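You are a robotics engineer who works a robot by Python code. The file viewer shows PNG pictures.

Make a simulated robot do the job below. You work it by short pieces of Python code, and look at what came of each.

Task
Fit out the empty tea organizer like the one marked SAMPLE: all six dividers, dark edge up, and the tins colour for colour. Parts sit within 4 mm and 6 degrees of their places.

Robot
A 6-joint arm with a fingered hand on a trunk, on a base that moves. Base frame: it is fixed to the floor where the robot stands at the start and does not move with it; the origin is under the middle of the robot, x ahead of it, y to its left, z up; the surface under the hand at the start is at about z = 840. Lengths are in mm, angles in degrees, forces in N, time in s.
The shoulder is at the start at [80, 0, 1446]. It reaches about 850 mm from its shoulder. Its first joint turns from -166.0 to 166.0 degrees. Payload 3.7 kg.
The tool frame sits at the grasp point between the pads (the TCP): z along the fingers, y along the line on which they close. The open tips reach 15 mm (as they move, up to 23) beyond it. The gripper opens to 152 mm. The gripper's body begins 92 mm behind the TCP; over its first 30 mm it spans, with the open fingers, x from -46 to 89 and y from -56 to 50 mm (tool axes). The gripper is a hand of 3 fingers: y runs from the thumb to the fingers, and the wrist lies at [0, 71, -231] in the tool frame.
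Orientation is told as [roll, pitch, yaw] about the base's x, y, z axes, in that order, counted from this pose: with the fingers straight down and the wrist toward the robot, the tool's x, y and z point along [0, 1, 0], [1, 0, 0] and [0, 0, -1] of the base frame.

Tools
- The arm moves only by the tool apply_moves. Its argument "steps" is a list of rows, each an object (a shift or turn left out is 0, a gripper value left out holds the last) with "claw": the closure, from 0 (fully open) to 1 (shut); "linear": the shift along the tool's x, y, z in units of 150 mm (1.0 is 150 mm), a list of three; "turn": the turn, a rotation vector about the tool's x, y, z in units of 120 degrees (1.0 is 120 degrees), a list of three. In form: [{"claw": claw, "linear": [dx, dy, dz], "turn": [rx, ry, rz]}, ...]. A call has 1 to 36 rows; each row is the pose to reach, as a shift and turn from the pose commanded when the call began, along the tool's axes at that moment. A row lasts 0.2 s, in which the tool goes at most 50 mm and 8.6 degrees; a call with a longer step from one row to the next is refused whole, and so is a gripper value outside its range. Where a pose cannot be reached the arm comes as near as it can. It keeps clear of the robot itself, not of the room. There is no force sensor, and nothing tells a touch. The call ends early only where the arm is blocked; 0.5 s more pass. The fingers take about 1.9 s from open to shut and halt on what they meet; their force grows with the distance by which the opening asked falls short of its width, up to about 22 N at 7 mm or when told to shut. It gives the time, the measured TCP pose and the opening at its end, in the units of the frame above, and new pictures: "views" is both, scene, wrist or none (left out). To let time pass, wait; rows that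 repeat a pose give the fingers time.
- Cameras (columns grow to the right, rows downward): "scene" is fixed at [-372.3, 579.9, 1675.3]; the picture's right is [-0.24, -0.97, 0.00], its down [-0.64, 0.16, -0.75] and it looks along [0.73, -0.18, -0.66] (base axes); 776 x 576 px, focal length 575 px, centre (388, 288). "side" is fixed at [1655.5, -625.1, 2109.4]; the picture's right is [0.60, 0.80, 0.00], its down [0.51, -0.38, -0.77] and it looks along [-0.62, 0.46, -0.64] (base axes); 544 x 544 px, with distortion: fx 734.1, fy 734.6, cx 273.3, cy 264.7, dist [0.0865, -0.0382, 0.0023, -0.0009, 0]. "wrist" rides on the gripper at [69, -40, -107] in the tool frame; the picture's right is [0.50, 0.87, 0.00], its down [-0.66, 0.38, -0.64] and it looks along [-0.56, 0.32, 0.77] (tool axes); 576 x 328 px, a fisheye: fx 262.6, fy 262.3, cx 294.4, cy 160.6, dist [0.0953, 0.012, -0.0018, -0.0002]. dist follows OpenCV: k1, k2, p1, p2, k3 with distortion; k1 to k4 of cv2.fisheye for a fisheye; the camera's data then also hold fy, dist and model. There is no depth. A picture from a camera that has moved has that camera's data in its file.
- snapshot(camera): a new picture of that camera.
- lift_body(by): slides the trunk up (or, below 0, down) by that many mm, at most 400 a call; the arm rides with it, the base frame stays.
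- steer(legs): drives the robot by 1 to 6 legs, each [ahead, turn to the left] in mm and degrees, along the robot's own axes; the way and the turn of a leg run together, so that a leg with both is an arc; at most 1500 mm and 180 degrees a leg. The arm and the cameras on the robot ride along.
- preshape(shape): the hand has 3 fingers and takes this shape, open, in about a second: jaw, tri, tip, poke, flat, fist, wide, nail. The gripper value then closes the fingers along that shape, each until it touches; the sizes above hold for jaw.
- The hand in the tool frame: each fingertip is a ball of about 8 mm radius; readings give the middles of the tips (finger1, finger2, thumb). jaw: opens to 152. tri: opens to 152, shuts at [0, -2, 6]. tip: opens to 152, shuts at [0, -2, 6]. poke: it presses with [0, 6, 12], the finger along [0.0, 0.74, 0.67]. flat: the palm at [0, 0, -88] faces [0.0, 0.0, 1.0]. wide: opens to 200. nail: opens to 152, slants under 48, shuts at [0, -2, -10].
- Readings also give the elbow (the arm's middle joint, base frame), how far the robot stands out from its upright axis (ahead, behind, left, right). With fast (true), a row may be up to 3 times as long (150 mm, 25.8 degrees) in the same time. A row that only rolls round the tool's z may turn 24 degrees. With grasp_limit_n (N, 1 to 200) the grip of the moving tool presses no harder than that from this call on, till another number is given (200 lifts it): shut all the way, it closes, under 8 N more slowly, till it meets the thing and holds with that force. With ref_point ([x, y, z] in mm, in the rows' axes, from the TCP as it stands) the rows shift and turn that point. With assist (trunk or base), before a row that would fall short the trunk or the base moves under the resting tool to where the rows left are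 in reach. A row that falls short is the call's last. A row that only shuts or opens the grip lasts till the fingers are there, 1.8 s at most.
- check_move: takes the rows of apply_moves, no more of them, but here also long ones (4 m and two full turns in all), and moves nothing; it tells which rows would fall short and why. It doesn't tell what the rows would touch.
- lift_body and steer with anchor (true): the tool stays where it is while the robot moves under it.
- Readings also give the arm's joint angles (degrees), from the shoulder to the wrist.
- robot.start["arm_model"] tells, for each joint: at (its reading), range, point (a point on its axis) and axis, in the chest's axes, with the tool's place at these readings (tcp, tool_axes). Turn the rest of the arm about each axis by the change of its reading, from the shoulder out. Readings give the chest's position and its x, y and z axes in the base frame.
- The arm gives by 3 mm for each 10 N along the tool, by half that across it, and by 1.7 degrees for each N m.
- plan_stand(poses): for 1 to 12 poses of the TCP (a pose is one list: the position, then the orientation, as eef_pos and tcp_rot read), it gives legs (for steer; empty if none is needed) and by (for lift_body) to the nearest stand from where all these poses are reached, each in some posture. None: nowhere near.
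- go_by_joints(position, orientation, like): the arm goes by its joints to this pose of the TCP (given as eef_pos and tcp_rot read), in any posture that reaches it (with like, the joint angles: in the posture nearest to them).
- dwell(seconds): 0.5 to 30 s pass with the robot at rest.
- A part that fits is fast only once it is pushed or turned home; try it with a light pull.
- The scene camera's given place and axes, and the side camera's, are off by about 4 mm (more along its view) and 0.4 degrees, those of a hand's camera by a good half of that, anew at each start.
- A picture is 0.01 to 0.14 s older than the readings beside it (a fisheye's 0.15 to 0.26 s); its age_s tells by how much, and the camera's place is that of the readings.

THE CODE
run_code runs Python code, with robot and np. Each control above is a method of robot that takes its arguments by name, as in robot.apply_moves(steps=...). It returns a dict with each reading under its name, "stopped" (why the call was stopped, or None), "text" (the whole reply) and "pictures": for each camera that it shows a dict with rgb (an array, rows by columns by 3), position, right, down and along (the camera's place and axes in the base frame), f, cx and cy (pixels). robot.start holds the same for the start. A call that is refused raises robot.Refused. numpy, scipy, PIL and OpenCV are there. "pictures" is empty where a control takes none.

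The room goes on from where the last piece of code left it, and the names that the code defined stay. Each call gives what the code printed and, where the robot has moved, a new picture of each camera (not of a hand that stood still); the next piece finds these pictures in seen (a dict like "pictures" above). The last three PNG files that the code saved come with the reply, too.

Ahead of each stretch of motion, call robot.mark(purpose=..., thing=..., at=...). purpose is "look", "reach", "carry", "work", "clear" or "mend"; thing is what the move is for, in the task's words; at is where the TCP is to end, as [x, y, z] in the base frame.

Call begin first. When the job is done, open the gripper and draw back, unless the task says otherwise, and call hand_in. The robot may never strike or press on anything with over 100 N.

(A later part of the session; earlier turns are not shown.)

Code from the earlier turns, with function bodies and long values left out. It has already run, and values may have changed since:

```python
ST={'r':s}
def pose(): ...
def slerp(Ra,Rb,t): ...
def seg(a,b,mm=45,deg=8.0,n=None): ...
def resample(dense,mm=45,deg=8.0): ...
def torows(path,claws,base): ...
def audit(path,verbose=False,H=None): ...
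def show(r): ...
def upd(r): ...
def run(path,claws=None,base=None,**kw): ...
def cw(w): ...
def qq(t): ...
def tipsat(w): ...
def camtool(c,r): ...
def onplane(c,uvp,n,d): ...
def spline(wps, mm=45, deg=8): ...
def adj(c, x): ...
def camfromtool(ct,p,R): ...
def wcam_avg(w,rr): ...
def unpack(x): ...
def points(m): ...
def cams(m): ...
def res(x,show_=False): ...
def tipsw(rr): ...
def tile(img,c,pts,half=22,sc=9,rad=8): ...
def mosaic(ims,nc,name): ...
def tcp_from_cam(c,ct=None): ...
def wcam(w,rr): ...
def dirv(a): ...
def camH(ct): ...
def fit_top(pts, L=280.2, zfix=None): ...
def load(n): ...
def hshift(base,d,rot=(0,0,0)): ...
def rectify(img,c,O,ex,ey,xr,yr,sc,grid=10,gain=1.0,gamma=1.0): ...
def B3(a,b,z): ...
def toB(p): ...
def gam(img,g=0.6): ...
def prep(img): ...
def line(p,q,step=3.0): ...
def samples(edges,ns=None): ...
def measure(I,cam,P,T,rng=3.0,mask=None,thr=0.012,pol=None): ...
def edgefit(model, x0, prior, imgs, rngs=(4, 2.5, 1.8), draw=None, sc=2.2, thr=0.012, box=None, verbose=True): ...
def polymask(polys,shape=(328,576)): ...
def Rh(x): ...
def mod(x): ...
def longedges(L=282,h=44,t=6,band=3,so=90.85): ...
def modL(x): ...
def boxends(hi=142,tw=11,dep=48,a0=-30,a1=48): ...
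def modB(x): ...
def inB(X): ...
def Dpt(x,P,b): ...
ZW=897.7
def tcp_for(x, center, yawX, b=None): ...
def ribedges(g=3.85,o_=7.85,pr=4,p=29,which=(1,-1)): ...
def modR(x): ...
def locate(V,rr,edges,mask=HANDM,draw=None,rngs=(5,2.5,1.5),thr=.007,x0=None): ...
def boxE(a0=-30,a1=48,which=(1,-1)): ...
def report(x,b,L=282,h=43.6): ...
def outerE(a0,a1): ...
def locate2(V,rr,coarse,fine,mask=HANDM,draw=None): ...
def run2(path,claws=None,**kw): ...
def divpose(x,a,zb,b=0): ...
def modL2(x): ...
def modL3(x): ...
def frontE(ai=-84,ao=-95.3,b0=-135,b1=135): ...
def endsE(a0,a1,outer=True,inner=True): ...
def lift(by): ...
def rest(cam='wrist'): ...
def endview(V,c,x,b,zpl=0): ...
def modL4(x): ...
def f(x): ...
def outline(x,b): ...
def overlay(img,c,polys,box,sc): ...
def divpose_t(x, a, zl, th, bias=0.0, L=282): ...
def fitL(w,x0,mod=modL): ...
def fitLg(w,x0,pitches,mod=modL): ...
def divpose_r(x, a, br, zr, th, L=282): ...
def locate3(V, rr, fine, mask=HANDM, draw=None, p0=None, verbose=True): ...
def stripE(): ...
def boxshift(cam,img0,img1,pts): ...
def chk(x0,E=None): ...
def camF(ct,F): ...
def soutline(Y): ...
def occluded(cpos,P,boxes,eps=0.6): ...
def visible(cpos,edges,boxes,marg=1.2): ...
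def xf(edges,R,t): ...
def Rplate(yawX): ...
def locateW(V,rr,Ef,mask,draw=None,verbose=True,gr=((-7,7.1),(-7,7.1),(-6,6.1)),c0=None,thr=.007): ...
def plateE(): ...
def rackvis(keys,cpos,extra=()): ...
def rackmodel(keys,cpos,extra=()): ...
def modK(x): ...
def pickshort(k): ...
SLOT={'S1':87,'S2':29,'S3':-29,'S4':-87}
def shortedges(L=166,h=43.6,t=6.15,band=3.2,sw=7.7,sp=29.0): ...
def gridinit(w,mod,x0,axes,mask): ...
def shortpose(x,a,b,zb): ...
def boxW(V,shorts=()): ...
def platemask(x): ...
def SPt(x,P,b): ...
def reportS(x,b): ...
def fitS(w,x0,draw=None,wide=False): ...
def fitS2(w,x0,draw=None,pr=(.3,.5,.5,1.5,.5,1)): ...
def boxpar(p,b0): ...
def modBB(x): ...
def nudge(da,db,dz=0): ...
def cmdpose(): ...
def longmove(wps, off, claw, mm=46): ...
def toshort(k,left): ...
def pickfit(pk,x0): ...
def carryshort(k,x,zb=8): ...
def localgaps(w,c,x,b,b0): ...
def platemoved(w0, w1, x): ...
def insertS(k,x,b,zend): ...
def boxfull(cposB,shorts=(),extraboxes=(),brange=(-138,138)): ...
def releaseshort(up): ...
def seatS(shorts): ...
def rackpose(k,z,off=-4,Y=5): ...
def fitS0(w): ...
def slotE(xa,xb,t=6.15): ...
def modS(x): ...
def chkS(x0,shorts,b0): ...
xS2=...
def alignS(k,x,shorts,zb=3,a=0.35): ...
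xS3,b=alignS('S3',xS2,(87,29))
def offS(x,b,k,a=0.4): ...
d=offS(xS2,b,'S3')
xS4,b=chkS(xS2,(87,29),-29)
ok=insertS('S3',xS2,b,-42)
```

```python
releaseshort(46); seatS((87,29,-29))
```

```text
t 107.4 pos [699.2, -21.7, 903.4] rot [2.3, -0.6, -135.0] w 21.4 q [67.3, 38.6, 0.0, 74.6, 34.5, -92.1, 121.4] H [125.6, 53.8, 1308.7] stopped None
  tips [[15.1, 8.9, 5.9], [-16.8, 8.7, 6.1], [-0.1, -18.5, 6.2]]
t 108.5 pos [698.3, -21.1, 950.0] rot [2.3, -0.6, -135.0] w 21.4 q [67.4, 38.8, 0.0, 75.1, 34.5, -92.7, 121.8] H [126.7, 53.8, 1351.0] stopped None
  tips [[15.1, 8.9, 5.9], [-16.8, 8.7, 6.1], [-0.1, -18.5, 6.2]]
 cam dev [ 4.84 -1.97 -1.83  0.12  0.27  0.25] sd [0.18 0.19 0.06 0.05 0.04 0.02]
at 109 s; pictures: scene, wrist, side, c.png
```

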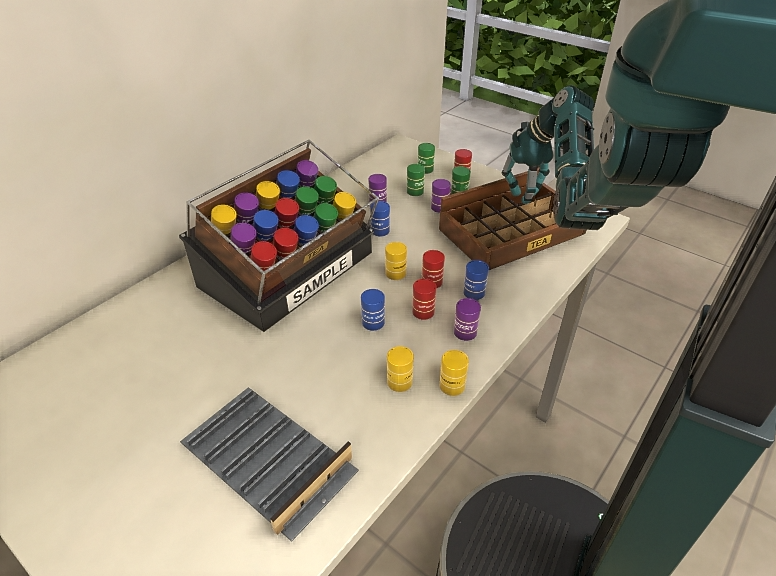

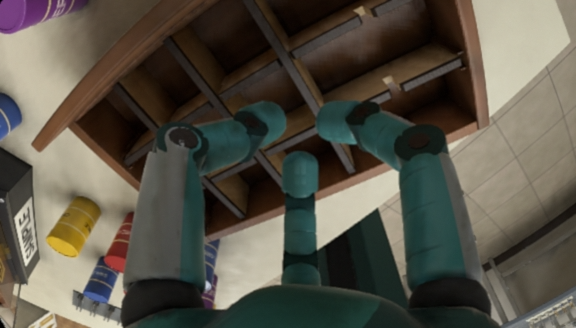

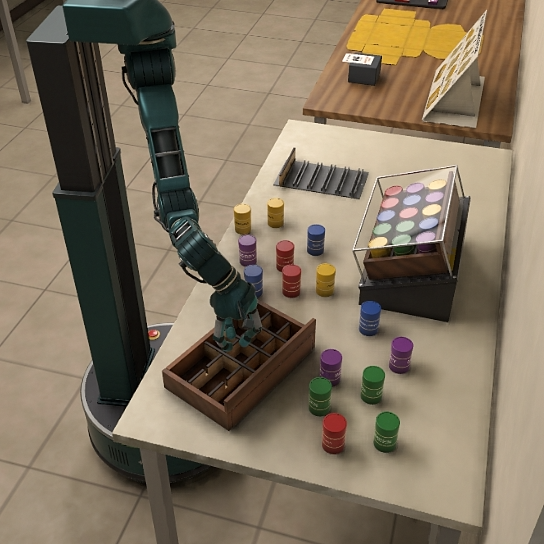

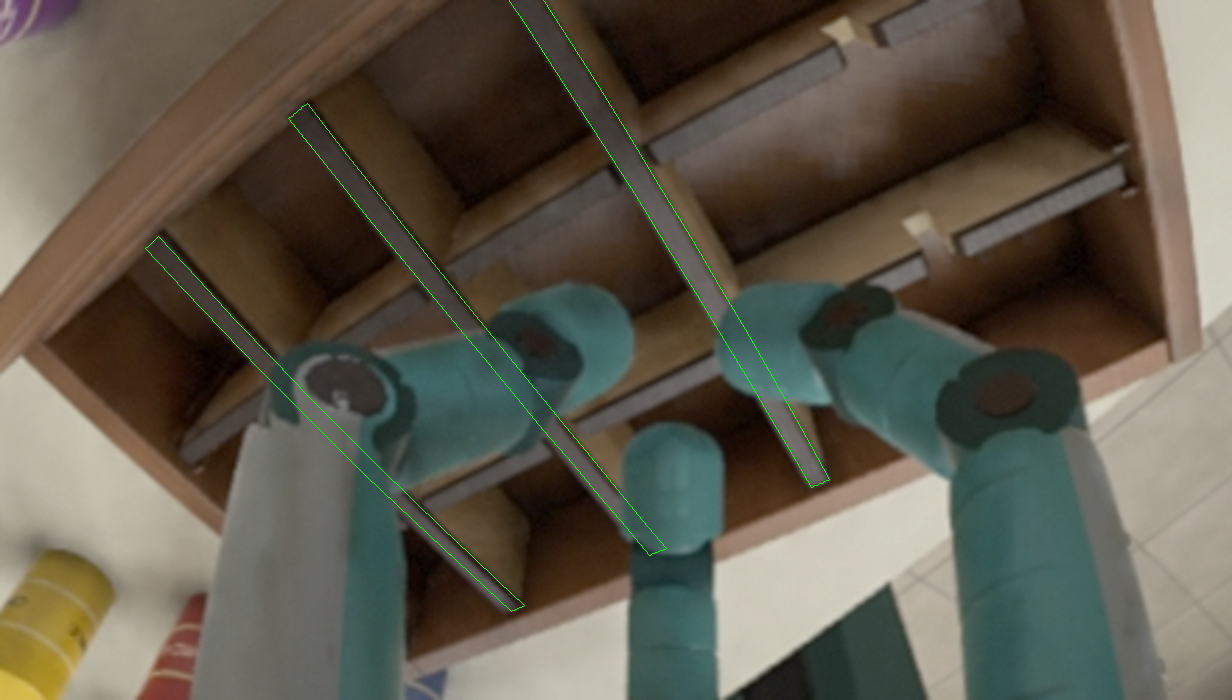

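```python
import inspect
print(pose(), ST.keys())
```

```text
(array([698.3, -21.1, 950. ]), array([[ 0.71, -0.71,  0.02],
       [-0.71, -0.71, -0.04],
       [ 0.04,  0.01, -1.  ]])) dict_keys(['r', 'cmd', 'est', 'w'])
at 109 s; pictures: none, as the robot has not moved
```

```python
rackpose.__defaults__=(-6,5)
b=toshort('S4',['S4'])
```

```text
rows 20 bad [] min [ -17.03   16.36   84.29   31.82 -106.07  124.43 1033.31] max [  91.68   34.57  118.61   36.36  -95.18  144.53 1089.8 ]
t 113.2 pos [104.3, 581.9, 916.4] rot [0.2, -0.1, -22.7] w 25.1 q [-44.9, 28.0, 0.0, 87.4, 35.8, -95.1, 124.1] H [127.1, 53.4, 1351.0] stopped None
  tips [[18.0, 10.1, 6.1], [-16.3, 9.5, 5.6], [0.3, -20.5, 6.0]]
 cam dev [-0.11  1.22  1.42 -0.05 -0.07  0.11] sd [0.42 0.51 0.46 0.14 0.12 0.09]
[103.8  579.53 914.44] [  0.19  -0.06 -22.56] [104.53 577.09 914.  ]
at 113 s; pictures: scene, wrist, side, a.png
```

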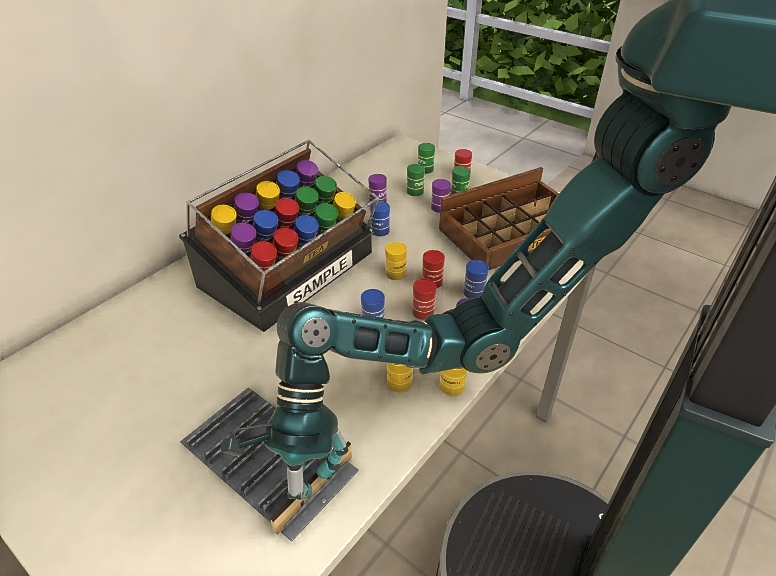

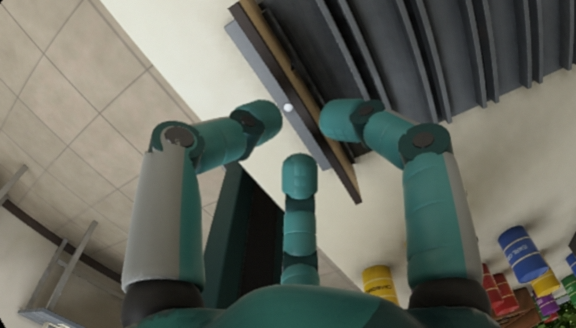

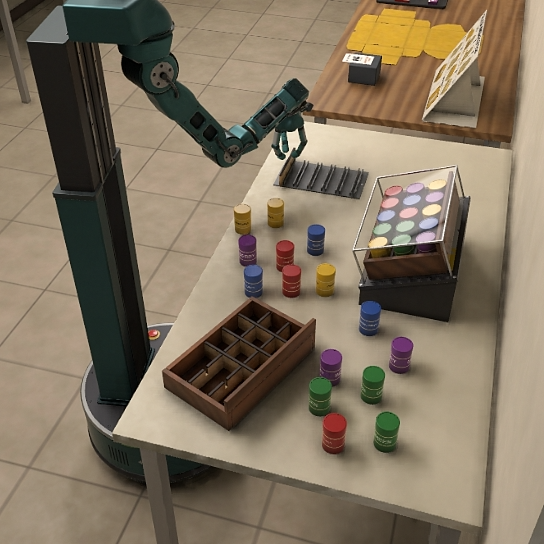

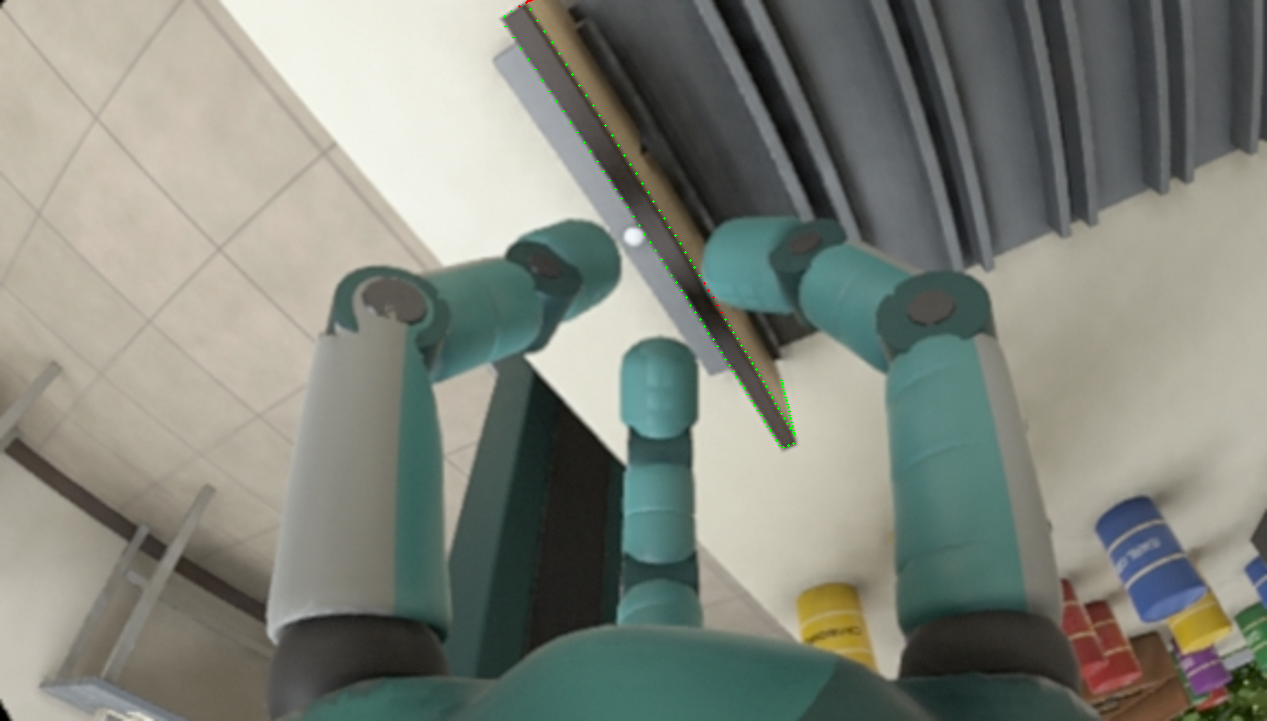

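```python
ST['est']=b; pickshort('S4'); w=rest(); xS=fitS0(w)
```

```text
rows 4 bad [] min [  91.61   25.8    83.89   35.84  -93.46  120.94 1058.89] max [  91.61   26.6    86.77   35.91  -90.48  123.09 1061.44]
rows 6 bad [] min [  91.61   26.03   84.83   35.85 -101.09  121.62 1059.62] max [  91.61   29.66   93.16   36.63  -91.43  128.73 1071.69]
t 115.6 pos [105.8, 577.6, 881.7] rot [0.1, -0.2, -22.8] w 7.3 q [-44.8, 25.7, 0.0, 84.0, 35.7, -90.6, 120.8] H [126.2, 54.1, 1351.0] stopped None
  tips [[13.9, 8.3, 6.1], [-8.4, 5.5, 7.1], [-0.1, -12.2, 5.6]]
t 117.2 pos [105.1, 578.7, 954.8] rot [-0.4, -0.2, -22.7] w 7.2 q [-44.7, 30.0, 0.0, 93.0, 36.7, -101.5, 128.8] H [124.7, 53.6, 1350.2] stopped None
  tips [[12.1, 7.1, 4.7], [-5.2, 2.4, 4.4], [0.0, -5.5, 4.0]]
[array([-0.1 , 14.03,  4.7 ]), array([-4.68, -3.3 ,  4.4 ]), array([ 4.76, -2.75,  4.  ])]
score 0.7805574859922686
 n 158 mad 0.15 per edge [0.2, 0.6, -0.2, -0.2, 0.1, -0.0, -0.0, 0.2, None, 0.1, -0.1, 0.0, 0.1]
[-2.72  6.13 -4.86  2.03 -0.84 -0.55] [0.11 0.15 0.44 0.12 0.32 0.09]
at 117 s; pictures: scene, wrist, side, b.png
```

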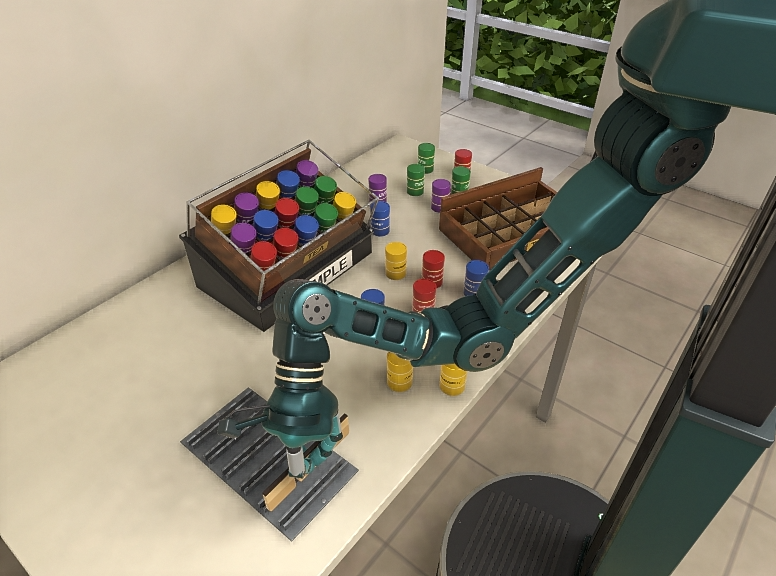

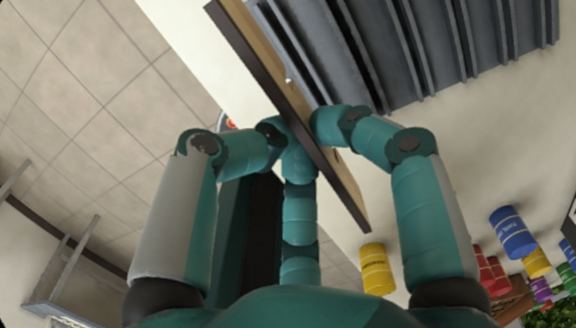

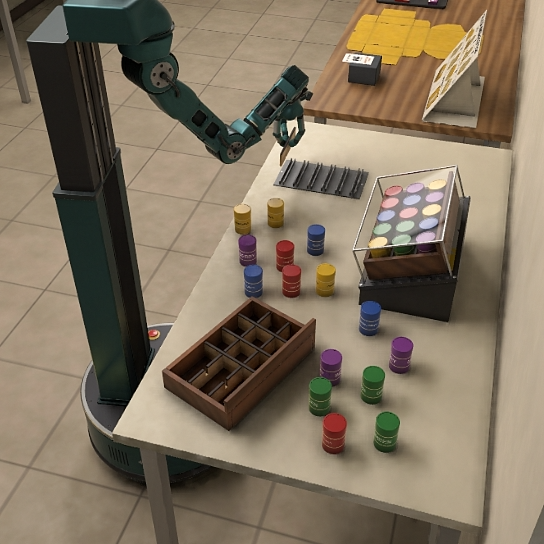

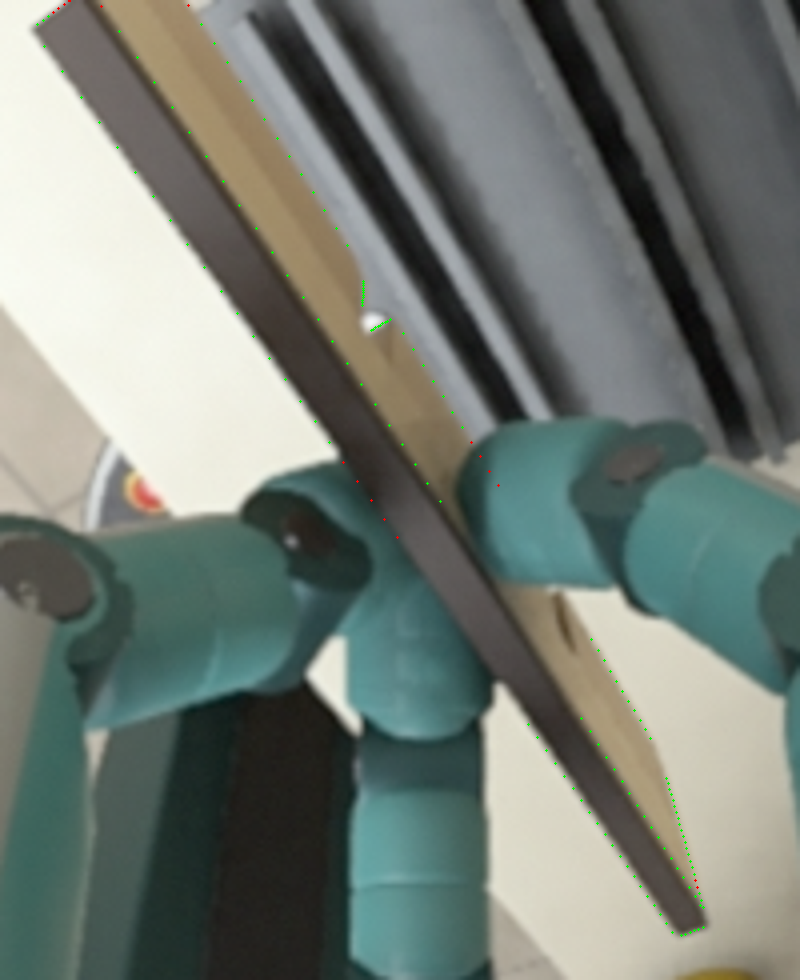

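```python
r=carryshort('S4',xS)
if r is not None:
    xS2,b=chkS(xS,(87,29,-29),-87); print(offS(xS2,b,'S4'))
```

```text
rows 25 bad [] min [ -25.85   17.96   58.98   31.14 -107.82  113.42 1036.26] max [  86.79   46.37  118.84   37.14  -88.21  145.56 1140.01]
t 122.7 pos [716.1, -81.2, 944.5] rot [2.1, -0.3, -135.4] w 7.2 q [72.6, 46.9, 0.0, 57.8, 36.3, -88.0, 112.9] H [125.9, 54.4, 1350.4] stopped None
  tips [[12.1, 7.1, 4.7], [-5.2, 2.4, 4.4], [0.0, -5.5, 4.0]]
 n 157 mad 0.20 per edge [0.1, 0.1, -0.1, 0.3, 0.2, 0.2, -0.0, 0.5, None, 0.4, -0.9, 0.1, -0.6]
[-2.7   6.1  -4.55  1.61 -0.47 -0.66] [0.03 0.06 0.16 0.1  0.12 0.04]
 cam dev [-0.69  0.62  0.48  0.38 -0.07  0.04] sd [0.22 0.31 0.12 0.07 0.05 0.02]
(83, 0, 43.6) [ 81.26 -82.28   7.83]
(-83, 0, 43.6) [-84.73 -83.3    8.38]
(83, 0, 0) [ 81.41 -82.13  51.43]
(-83, 0, 0) [-84.59 -83.15  51.98]
{'back': 83.35, 'Lb near': 32.31, 'Lb far': 25.92, 'Lf near': -25.56, 'Lf far': -31.89, 'front': -83.52} plate ends [ 81.26 -84.73] centre -1.73
 wall mid -0.08500000000000085 Lb-29 0.11500000000000199 Lf+29 0.2749999999999986
tcp [  1.17 -76.7  944.68] [   1.71   -0.64 -135.36] est [  1.35 -79.57 944.27] [   2.18   -0.27 -135.59]
(np.float64(2.133150355936189), np.float64(-4.109522148729354), np.float64(8.102431998498332))
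at 123 s; pictures: scene, wrist, side, b.png, a.png
```

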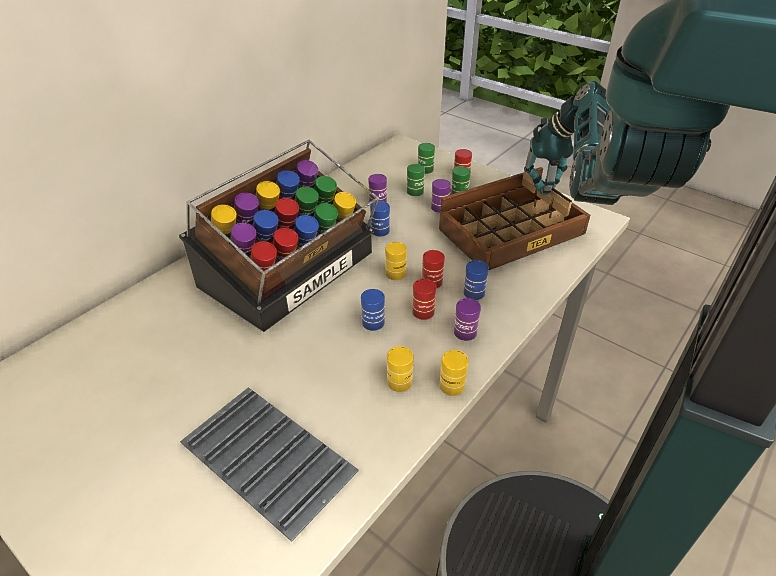

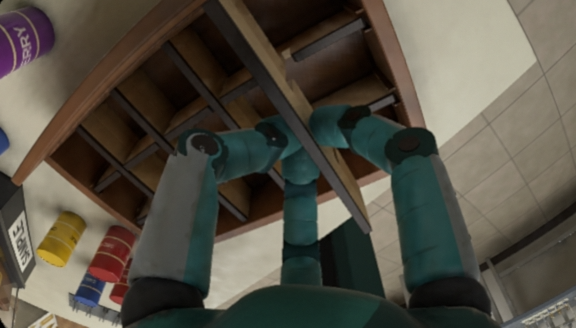

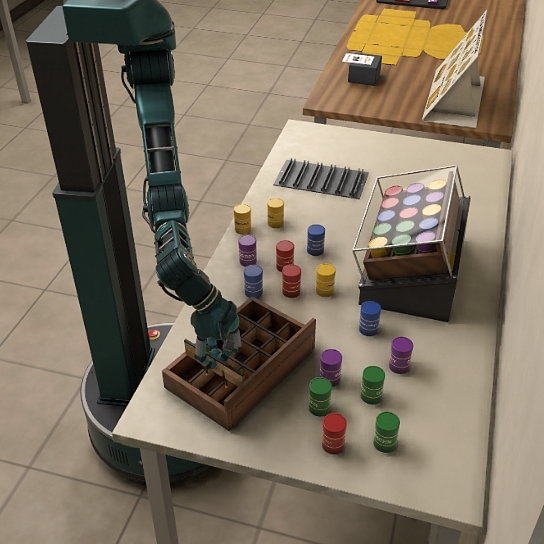

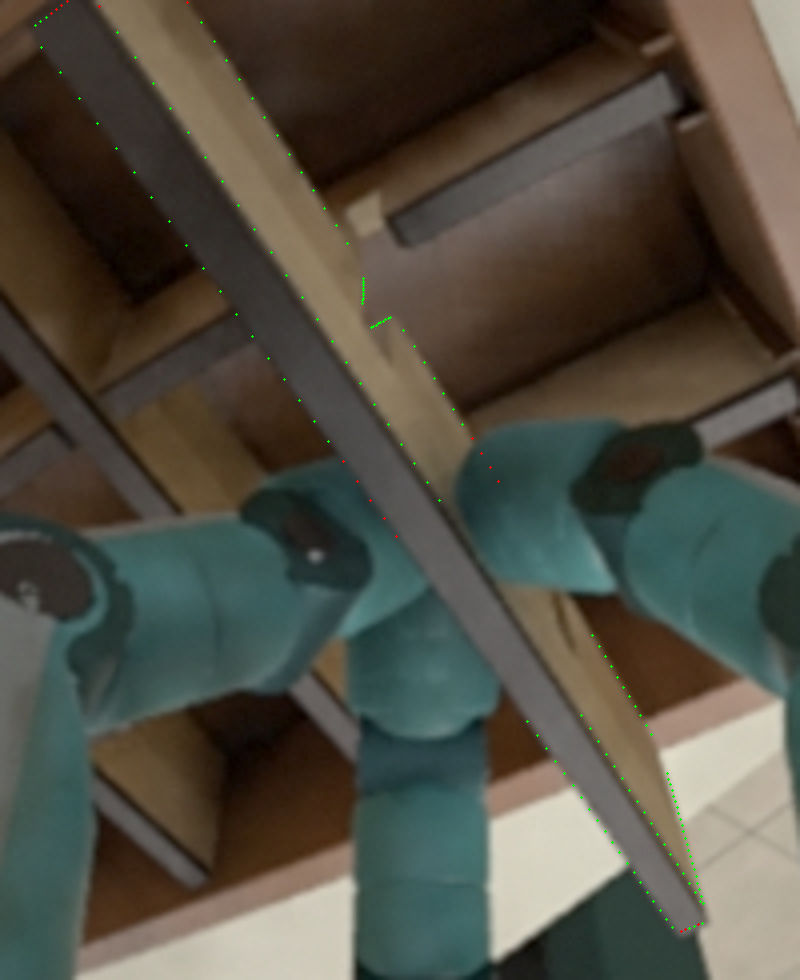

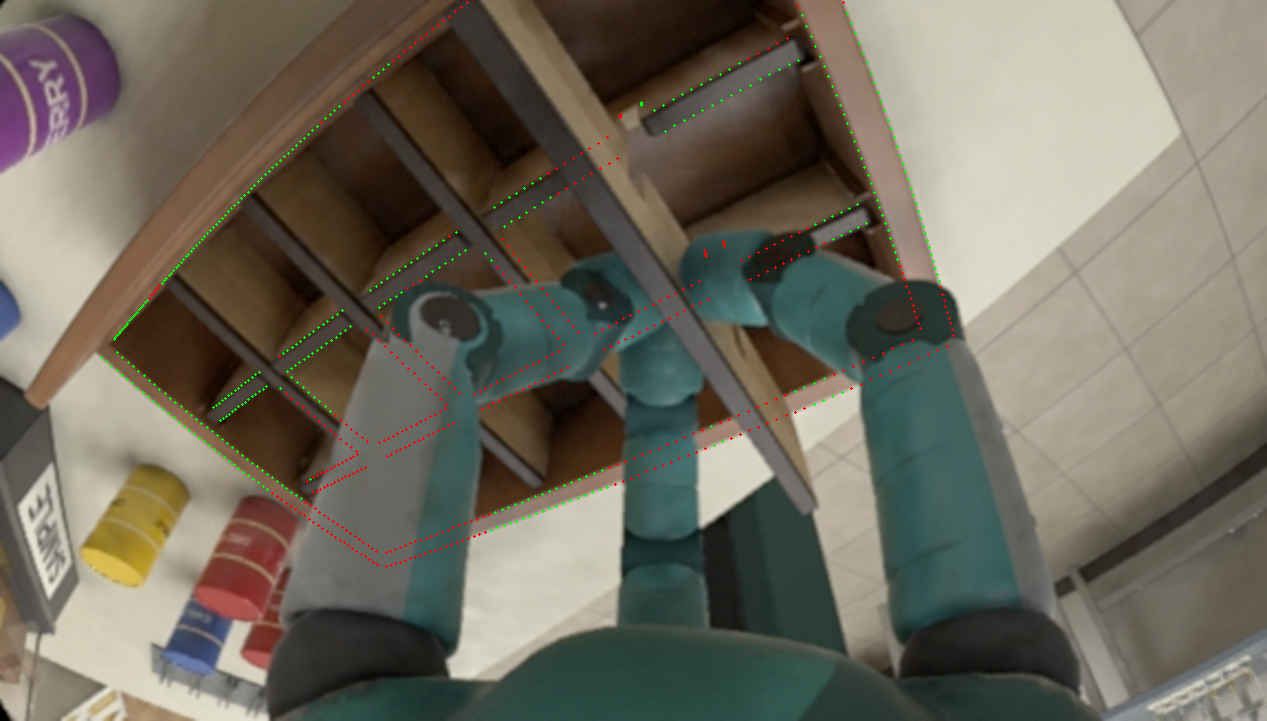

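```python
ST['est']=b; nudge(1.95,-4.0,-4.5)
xS2,b=chkS(xS,(87,29,-29),-87); print(offS(xS2,b,'S4'))
```

```text
t 123.4 pos [718.5, -82.2, 939.3] rot [2.1, -0.3, -135.5] w 7.2 q [72.8, 47.4, 0.0, 55.8, 36.5, -86.7, 111.9] H [125.5, 54.9, 1350.4] stopped None
  tips [[12.1, 7.1, 4.7], [-5.2, 2.4, 4.4], [0.0, -5.5, 4.0]]
 n 148 mad 0.23 per edge [0.1, 0.2, -0.2, 0.3, 0.2, 0.0, -0.0, None, None, 0.5, -0.4, -0.4, -0.2]
[-2.72  6.17 -4.79  1.56 -0.72 -0.72] [0.03 0.06 0.16 0.1  0.12 0.04]
 cam dev [ 2.49 -1.07 -1.55  0.15 -0.15  0.1 ] sd [0.22 0.33 0.14 0.08 0.05 0.02]
(83, 0, 43.6) [ 84.05 -88.91   2.95]
(-83, 0, 43.6) [-81.95 -90.12   3.26]
(83, 0, 0) [ 84.13 -88.61  46.55]
(-83, 0, 0) [-81.87 -89.83  46.86]
{'back': 82.84, 'Lb near': 32.22, 'Lb far': 26.14, 'Lf near': -25.22, 'Lf far': -31.37, 'front': -83.61} plate ends [ 84.05 -81.95] centre 1.05
 wall mid -0.384999999999998 Lb-29 0.17999999999999972 Lf+29 0.7049999999999983
tcp [  3.94 -83.22 939.44] [   2.     -0.42 -135.34] est [  3.12 -80.7  940.18] [   1.71   -0.64 -135.36]
(np.float64(-0.6505372765034906), np.float64(2.616192284581061), np.float64(3.1045247280761714))
at 123 s; pictures: scene, wrist, side, b.png, a.png
```

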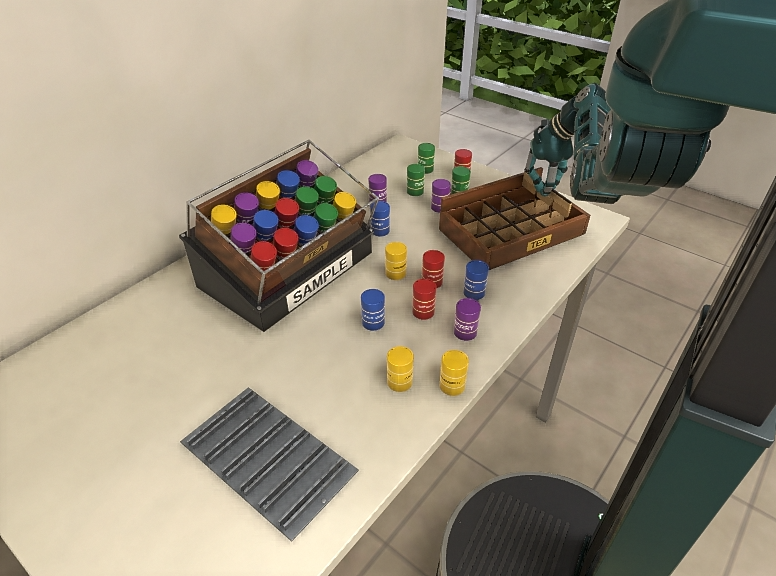

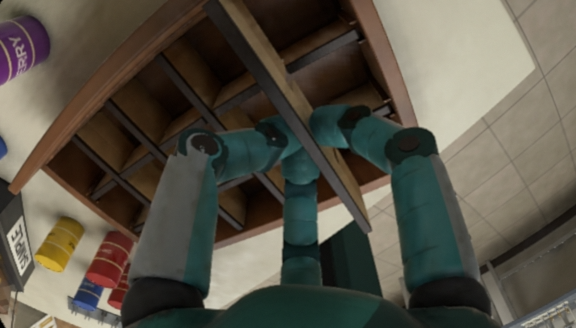

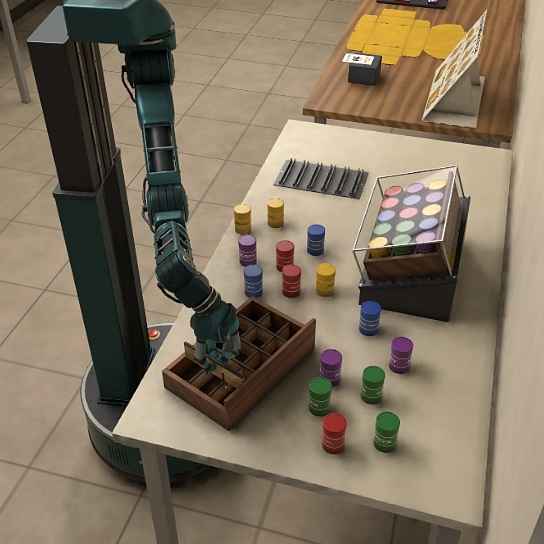

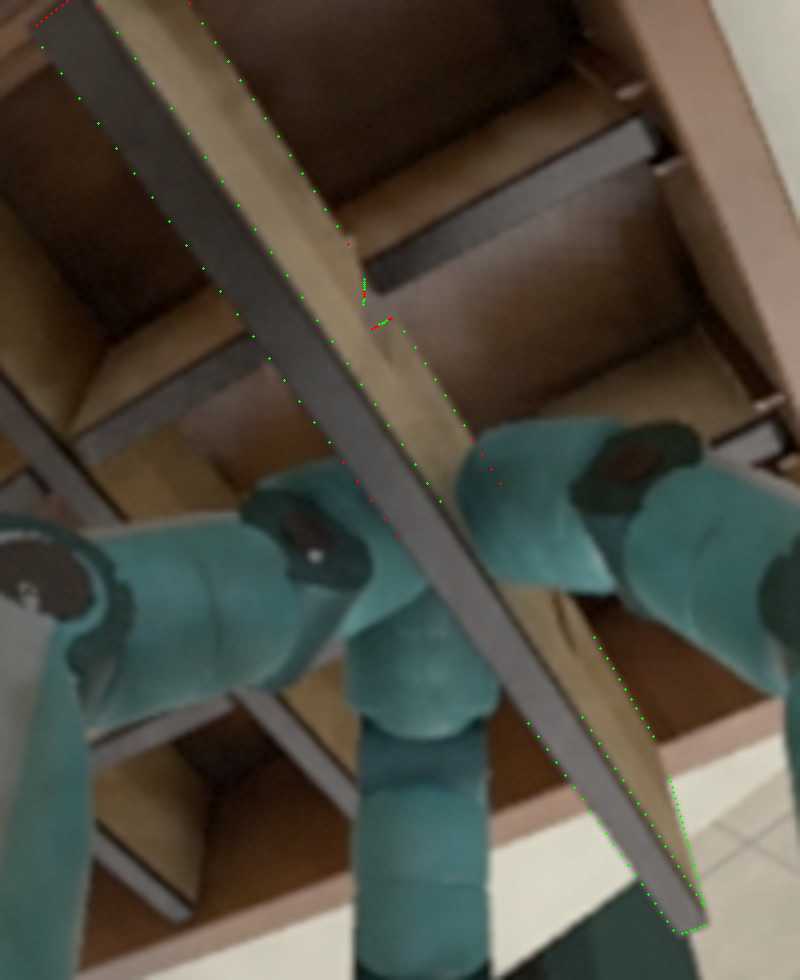

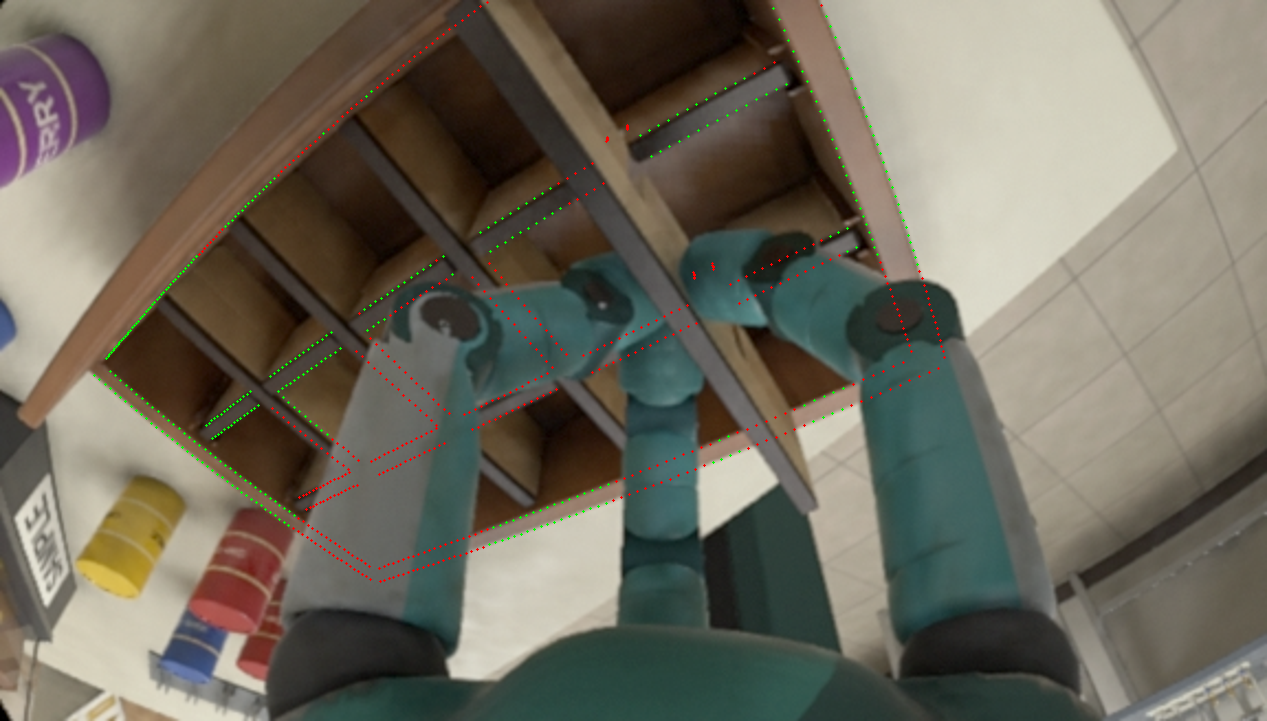

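```python
ST['est']=b; nudge(-0.6,2.8,0)
xS2,b=chkS(xS,(87,29,-29),-87); print(offS(xS2,b,'S4'))
```

```text
t 123.9 pos [718.2, -79.9, 939.7] rot [2.3, -0.3, -135.5] w 7.2 q [72.6, 46.9, 0.0, 56.8, 36.4, -87.0, 112.3] H [125.5, 52.6, 1349.5] stopped None
  tips [[12.1, 7.1, 4.7], [-5.2, 2.4, 4.4], [0.0, -5.5, 4.0]]
 n 149 mad 0.23 per edge [0.1, 0.1, -0.1, 0.3, 0.3, 0.0, 0.0, None, None, 0.5, -0.6, 0.8, 0.0]
[-2.72  6.17 -4.71  1.65 -0.67 -0.71] [0.03 0.06 0.17 0.1  0.12 0.04]
 cam dev [ 3.45 -1.75 -1.1   0.22 -0.05  0.16] sd [0.21 0.31 0.13 0.07 0.04 0.02]
(83, 0, 43.6) [ 84.15 -87.73   3.17]
(-83, 0, 43.6) [-81.85 -88.84   3.11]
(83, 0, 0) [ 84.13 -87.5   46.77]
(-83, 0, 0) [-81.86 -88.61  46.71]
{'back': 82.64, 'Lb near': 32.2, 'Lb far': 26.07, 'Lf near': -25.69, 'Lf far': -31.15, 'front': -83.52} plate ends [ 84.15 -81.85] centre 1.15
 wall mid -0.4399999999999977 Lb-29 0.13500000000000156 Lf+29 0.5799999999999983
tcp [  3.95 -82.07 939.56] [   2.04   -0.36 -135.38] est [  3.34 -80.42 939.44] [   2.     -0.42 -135.34]
(np.float64(-0.7517545594629581), np.float64(1.3881480656891938), np.float64(3.141228184575766))
at 124 s; pictures: scene, wrist, side, b.png, a.png
```

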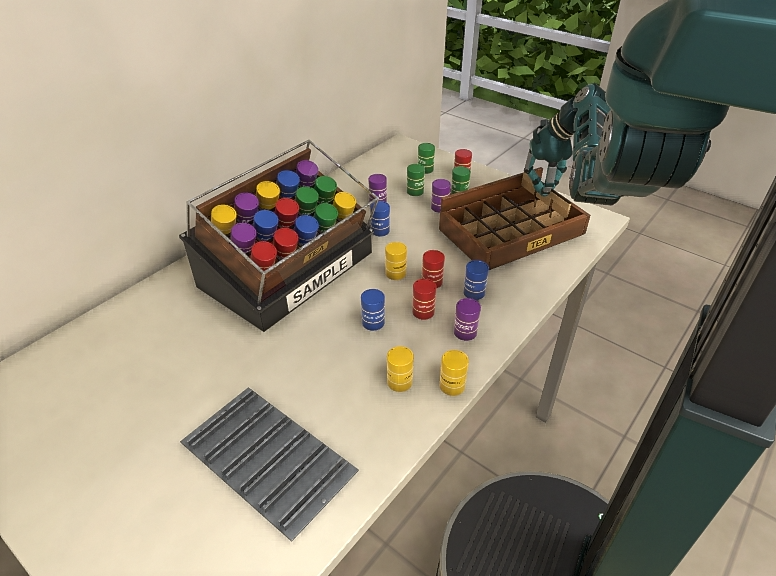

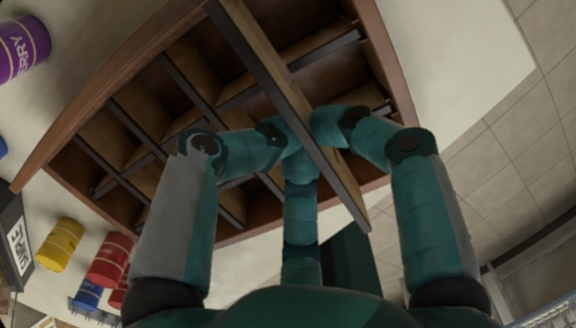

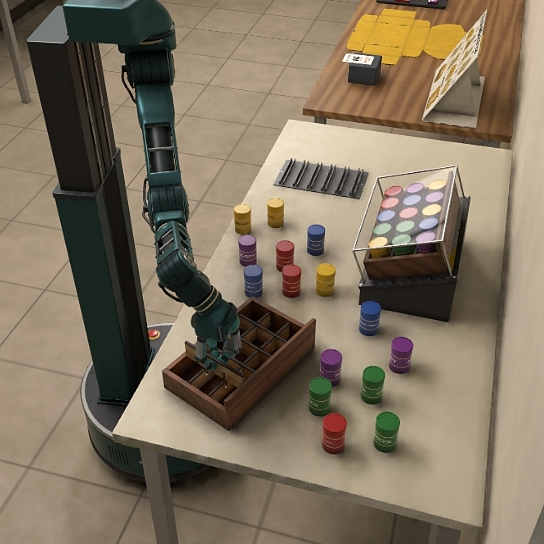

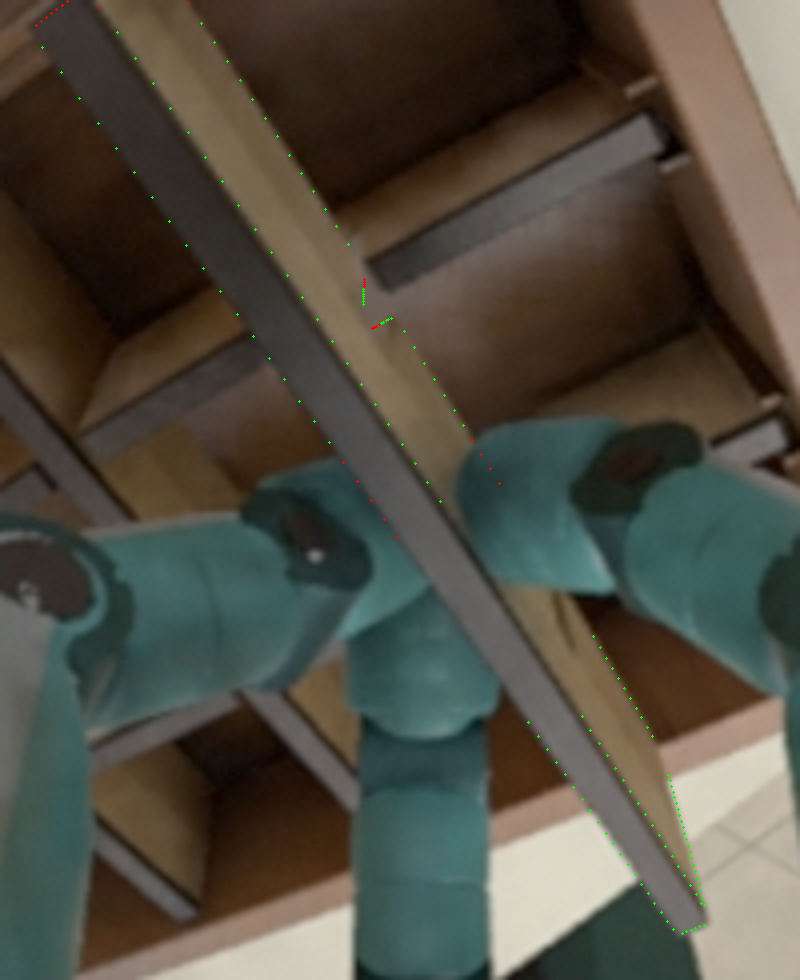

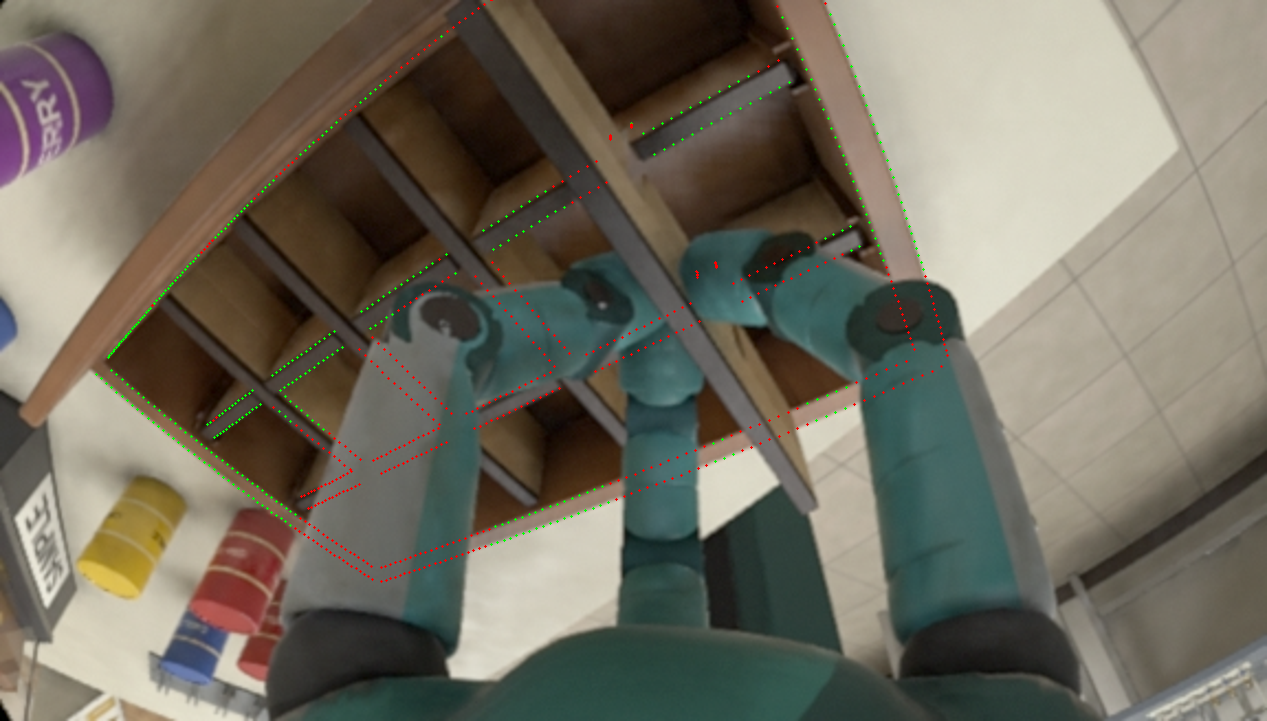

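```python
ST['est']=b; nudge(-0.9,1.0,0)
xS2,b=chkS(xS,(87,29,-29),-87); print(offS(xS2,b,'S4'))
```

```text
t 124.7 pos [716.5, -78.9, 939.3] rot [2.3, -0.3, -135.5] w 7.2 q [72.5, 46.4, 0.0, 57.7, 36.3, -87.4, 112.6] H [125.4, 52.6, 1349.5] stopped None
  tips [[12.1, 7.1, 4.7], [-5.2, 2.4, 4.4], [0.0, -5.5, 4.0]]
 n 152 mad 0.23 per edge [0.0, 0.1, -0.1, 0.2, 0.3, 0.1, -0.0, None, None, 0.4, -0.8, 0.9, 0.0]
[-2.71  6.15 -4.67  1.62 -0.62 -0.71] [0.03 0.06 0.17 0.1  0.12 0.04]
 cam dev [ 2.93 -2.05 -0.74  0.19 -0.02  0.14] sd [0.22 0.31 0.12 0.08 0.05 0.02]
(83, 0, 43.6) [ 82.87 -84.72   2.72]
(-83, 0, 43.6) [-83.13 -85.9    2.62]
(83, 0, 0) [ 82.84 -84.47  46.32]
(-83, 0, 0) [-83.16 -85.65  46.22]
{'back': None, 'Lb near': 32.25, 'Lb far': 26.0, 'Lf near': -25.47, 'Lf far': -31.88, 'front': -83.52} plate ends [ 82.87 -83.13] centre -0.13
 wall mid nan Lb-29 0.125 Lf+29 0.32500000000000284
tcp [  2.64 -79.09 939.13] [   2.02   -0.39 -135.35] est [  3.05 -81.07 939.56] [   2.04   -0.36 -135.38]
(np.float64(0.5328102808024525), np.float64(-1.5898600603914161), np.float64(2.6696072142649427))
at 125 s; pictures: scene, wrist, side, b.png, a.png
```

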